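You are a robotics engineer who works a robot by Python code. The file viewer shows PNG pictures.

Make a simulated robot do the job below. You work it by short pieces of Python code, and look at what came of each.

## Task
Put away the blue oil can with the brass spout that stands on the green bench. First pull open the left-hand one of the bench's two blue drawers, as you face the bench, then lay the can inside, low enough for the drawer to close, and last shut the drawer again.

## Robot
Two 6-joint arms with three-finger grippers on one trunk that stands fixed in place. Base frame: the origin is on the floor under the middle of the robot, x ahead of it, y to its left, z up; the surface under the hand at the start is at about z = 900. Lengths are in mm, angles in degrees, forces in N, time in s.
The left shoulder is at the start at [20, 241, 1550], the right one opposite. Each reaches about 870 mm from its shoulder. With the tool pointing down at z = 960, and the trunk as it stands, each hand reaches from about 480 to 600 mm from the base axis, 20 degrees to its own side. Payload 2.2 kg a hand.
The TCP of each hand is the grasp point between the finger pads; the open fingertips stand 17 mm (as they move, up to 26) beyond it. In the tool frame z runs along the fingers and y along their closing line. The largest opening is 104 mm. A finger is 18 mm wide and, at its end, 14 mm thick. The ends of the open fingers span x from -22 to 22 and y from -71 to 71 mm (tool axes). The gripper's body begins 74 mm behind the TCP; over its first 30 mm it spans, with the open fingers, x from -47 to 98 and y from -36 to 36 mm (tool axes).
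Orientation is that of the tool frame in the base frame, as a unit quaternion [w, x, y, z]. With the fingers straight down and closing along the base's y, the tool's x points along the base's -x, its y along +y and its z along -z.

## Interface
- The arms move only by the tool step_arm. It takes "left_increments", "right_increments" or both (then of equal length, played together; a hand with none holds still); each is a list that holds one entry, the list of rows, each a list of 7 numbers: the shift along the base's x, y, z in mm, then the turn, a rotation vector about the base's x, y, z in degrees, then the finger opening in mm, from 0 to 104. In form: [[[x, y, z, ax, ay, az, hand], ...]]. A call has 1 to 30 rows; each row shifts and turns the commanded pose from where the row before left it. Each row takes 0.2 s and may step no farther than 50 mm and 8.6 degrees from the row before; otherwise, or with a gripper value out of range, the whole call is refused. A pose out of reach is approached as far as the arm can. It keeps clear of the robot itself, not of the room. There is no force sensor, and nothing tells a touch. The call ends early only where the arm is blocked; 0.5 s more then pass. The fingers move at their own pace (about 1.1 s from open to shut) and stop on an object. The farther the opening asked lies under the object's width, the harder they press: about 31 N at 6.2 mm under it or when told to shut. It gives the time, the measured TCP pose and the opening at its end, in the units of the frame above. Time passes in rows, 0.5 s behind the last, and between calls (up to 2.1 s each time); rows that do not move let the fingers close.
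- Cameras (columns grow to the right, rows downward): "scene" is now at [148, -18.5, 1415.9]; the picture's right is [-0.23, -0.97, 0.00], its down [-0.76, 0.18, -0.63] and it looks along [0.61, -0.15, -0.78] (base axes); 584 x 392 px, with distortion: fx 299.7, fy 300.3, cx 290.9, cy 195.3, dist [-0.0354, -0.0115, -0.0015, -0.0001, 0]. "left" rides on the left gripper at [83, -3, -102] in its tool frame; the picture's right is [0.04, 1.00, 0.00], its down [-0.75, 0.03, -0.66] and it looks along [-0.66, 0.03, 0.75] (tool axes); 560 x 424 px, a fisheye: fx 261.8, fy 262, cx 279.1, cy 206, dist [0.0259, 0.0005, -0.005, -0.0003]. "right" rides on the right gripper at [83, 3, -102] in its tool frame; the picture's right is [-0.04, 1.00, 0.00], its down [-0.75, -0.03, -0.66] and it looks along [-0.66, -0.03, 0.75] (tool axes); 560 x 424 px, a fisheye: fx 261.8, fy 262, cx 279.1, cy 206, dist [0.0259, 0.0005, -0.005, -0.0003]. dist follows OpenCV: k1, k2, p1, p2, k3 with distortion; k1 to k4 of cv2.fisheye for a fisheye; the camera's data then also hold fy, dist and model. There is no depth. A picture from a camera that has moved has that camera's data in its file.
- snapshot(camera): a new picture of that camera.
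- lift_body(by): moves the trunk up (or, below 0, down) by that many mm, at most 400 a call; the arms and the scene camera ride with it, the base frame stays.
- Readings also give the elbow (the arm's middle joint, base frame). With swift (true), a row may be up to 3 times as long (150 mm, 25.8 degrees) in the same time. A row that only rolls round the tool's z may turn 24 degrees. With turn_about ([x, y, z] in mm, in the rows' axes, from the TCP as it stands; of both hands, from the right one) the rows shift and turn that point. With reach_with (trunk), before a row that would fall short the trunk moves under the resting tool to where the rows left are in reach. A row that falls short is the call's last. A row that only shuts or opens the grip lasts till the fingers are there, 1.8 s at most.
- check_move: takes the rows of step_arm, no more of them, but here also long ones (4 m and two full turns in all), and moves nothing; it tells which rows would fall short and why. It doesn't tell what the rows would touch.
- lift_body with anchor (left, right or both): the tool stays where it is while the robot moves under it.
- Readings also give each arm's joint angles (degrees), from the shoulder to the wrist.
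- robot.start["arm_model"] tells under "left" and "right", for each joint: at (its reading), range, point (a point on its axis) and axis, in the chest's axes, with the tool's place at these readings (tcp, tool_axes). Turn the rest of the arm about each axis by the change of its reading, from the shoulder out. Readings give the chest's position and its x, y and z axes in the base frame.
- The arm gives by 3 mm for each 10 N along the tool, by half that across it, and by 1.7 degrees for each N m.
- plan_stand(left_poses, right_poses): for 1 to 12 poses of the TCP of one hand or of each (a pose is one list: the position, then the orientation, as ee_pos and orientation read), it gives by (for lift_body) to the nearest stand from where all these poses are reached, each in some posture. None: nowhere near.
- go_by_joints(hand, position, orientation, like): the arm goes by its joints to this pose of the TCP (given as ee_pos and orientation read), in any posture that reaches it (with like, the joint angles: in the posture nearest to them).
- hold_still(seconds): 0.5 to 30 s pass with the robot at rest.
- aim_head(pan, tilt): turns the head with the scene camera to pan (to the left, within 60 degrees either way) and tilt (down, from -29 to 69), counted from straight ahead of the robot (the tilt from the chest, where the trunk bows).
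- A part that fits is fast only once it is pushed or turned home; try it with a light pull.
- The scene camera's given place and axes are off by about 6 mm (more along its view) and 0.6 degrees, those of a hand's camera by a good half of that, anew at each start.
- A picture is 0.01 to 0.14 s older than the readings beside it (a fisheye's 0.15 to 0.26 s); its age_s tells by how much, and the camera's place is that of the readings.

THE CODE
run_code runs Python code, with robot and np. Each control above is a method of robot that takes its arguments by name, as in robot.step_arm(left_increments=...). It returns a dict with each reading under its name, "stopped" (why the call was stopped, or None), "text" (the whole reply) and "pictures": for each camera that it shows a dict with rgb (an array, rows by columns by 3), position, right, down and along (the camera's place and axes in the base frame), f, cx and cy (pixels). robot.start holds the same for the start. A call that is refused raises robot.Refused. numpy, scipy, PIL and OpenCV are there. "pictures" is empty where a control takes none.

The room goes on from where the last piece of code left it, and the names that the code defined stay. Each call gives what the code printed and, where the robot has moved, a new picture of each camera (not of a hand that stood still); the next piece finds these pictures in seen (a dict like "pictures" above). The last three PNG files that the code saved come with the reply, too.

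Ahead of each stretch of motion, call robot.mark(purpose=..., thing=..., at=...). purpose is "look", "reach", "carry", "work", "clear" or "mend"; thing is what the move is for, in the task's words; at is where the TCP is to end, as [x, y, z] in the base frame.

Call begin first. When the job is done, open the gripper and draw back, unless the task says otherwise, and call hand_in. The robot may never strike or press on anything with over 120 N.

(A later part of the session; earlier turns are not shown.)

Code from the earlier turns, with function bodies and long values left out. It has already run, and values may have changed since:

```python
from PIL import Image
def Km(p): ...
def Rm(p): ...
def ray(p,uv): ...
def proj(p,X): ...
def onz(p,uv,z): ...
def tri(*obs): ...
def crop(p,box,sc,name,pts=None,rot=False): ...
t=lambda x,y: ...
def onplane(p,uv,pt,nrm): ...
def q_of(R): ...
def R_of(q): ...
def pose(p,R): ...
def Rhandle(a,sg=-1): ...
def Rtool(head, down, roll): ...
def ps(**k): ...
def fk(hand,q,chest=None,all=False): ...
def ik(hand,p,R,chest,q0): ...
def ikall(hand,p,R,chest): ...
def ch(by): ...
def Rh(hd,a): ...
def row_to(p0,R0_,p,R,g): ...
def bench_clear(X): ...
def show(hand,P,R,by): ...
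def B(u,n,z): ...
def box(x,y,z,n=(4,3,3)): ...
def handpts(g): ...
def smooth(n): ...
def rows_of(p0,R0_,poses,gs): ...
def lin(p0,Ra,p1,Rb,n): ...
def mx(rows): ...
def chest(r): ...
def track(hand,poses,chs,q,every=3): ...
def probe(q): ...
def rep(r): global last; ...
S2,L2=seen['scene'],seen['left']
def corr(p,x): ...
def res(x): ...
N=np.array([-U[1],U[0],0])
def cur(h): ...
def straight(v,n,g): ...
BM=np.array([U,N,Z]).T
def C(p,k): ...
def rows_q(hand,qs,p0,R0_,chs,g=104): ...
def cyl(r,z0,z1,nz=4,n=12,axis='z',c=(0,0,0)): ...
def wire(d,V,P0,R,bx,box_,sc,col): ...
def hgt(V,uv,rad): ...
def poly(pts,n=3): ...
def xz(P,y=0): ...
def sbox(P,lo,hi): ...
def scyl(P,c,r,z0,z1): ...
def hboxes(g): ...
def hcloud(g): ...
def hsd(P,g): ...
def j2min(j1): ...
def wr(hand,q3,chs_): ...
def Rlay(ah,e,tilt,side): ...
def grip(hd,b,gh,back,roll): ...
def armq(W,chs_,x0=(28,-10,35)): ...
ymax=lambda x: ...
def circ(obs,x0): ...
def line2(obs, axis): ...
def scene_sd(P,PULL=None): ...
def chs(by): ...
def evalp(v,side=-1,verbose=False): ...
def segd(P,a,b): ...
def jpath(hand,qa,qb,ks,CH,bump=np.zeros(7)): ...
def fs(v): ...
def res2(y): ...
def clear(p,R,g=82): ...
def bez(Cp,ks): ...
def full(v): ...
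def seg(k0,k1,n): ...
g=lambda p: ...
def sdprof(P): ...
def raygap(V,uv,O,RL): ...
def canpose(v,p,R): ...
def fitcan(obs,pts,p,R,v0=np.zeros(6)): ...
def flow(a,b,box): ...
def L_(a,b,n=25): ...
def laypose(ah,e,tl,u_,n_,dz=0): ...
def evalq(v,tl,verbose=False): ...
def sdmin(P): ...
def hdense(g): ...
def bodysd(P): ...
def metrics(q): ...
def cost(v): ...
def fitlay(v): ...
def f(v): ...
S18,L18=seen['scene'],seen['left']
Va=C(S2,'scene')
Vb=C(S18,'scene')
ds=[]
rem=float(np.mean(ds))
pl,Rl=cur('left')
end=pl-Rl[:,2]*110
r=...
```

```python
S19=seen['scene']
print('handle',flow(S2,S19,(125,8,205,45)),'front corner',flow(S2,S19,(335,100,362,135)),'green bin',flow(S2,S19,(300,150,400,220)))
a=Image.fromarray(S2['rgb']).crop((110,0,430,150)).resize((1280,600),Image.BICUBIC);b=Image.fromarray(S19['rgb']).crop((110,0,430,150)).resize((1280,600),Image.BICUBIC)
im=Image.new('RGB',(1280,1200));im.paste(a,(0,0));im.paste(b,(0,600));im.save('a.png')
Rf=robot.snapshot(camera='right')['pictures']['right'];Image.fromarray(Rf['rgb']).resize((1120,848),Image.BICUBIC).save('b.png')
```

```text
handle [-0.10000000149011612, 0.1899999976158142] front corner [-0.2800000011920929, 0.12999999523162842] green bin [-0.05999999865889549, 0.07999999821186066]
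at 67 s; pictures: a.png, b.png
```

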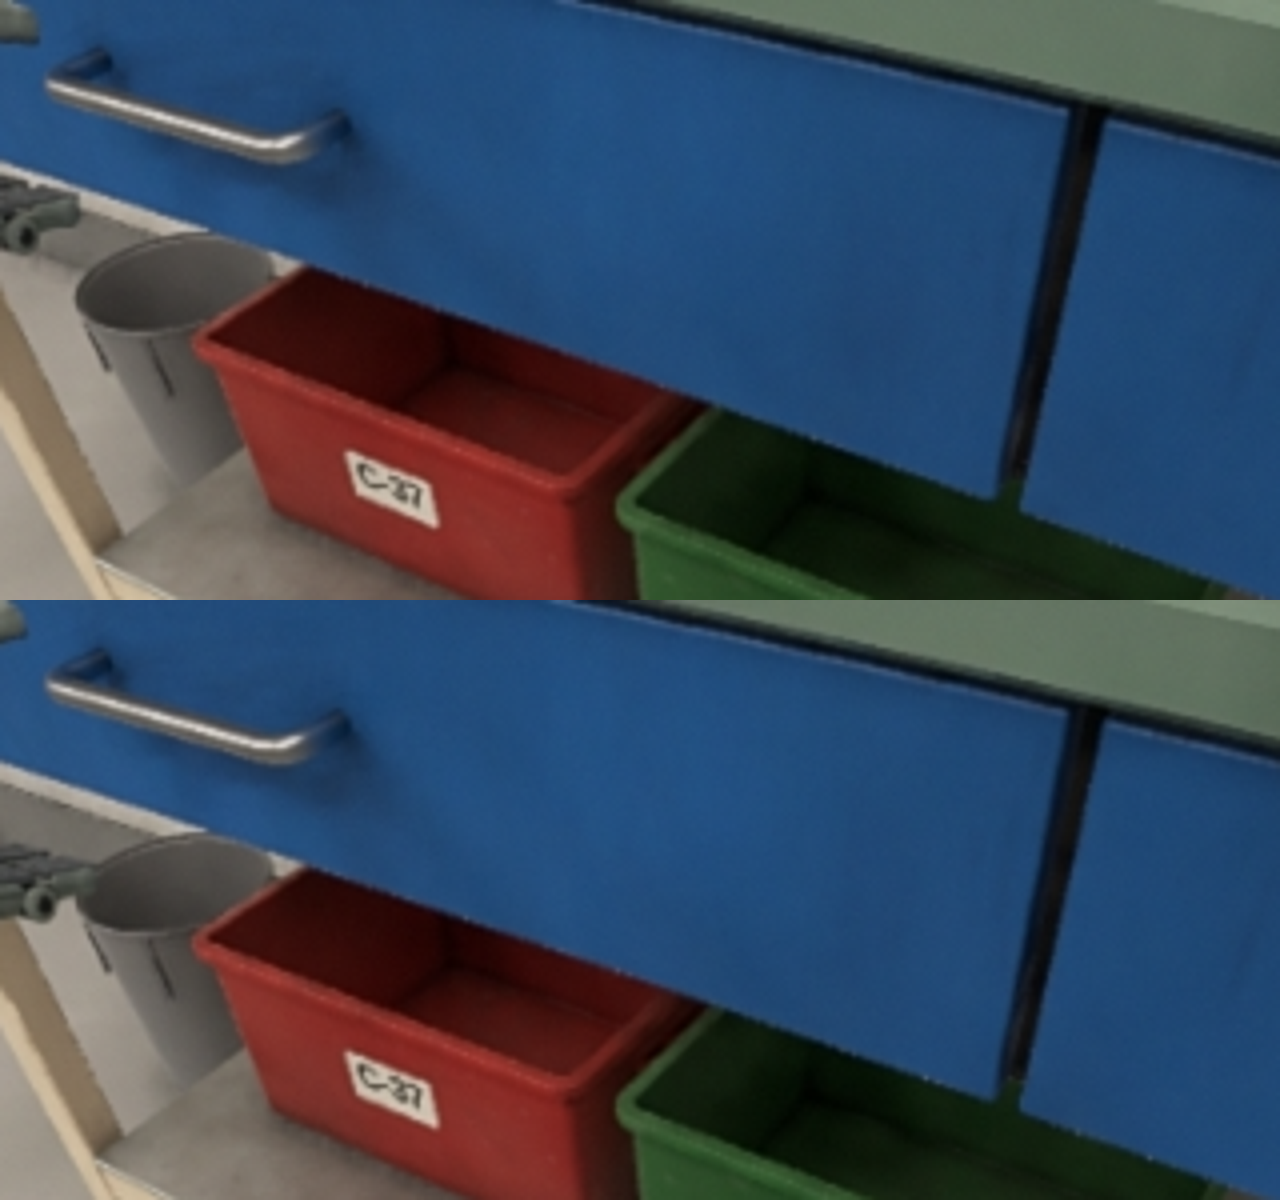

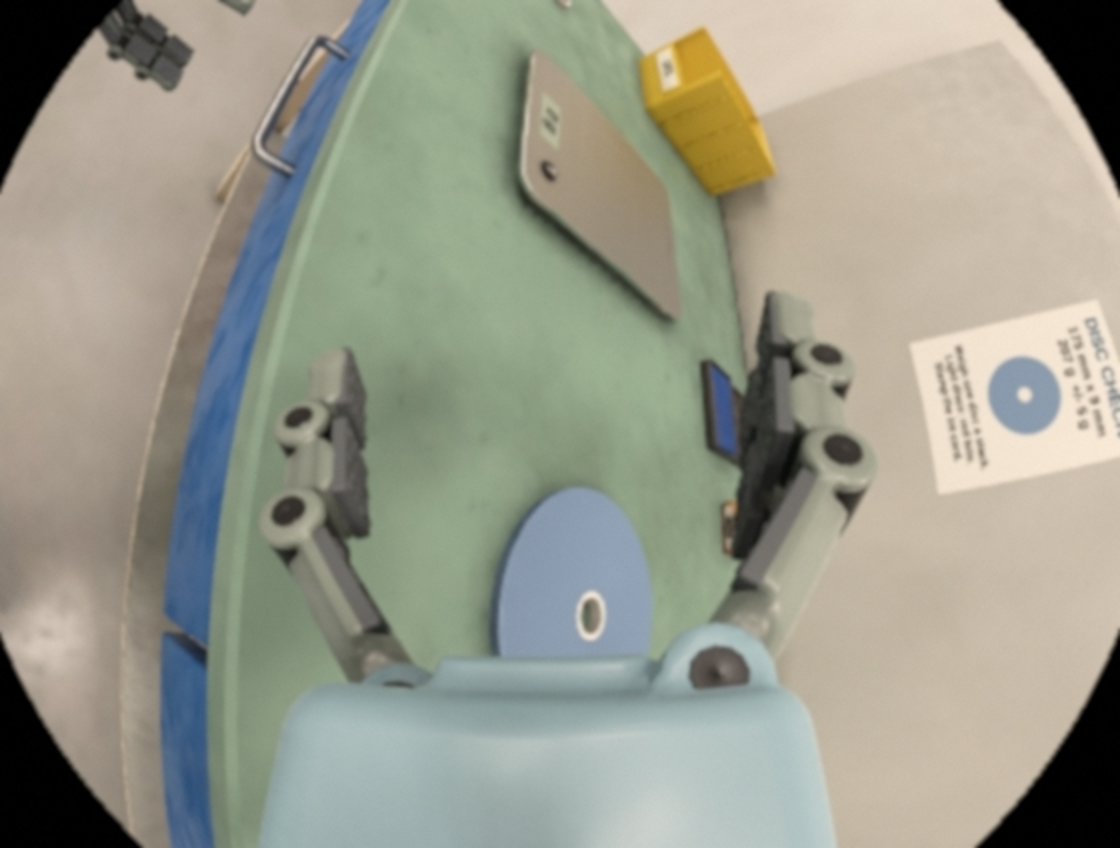

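Request:
hand_in()

```text
Handed in.
```

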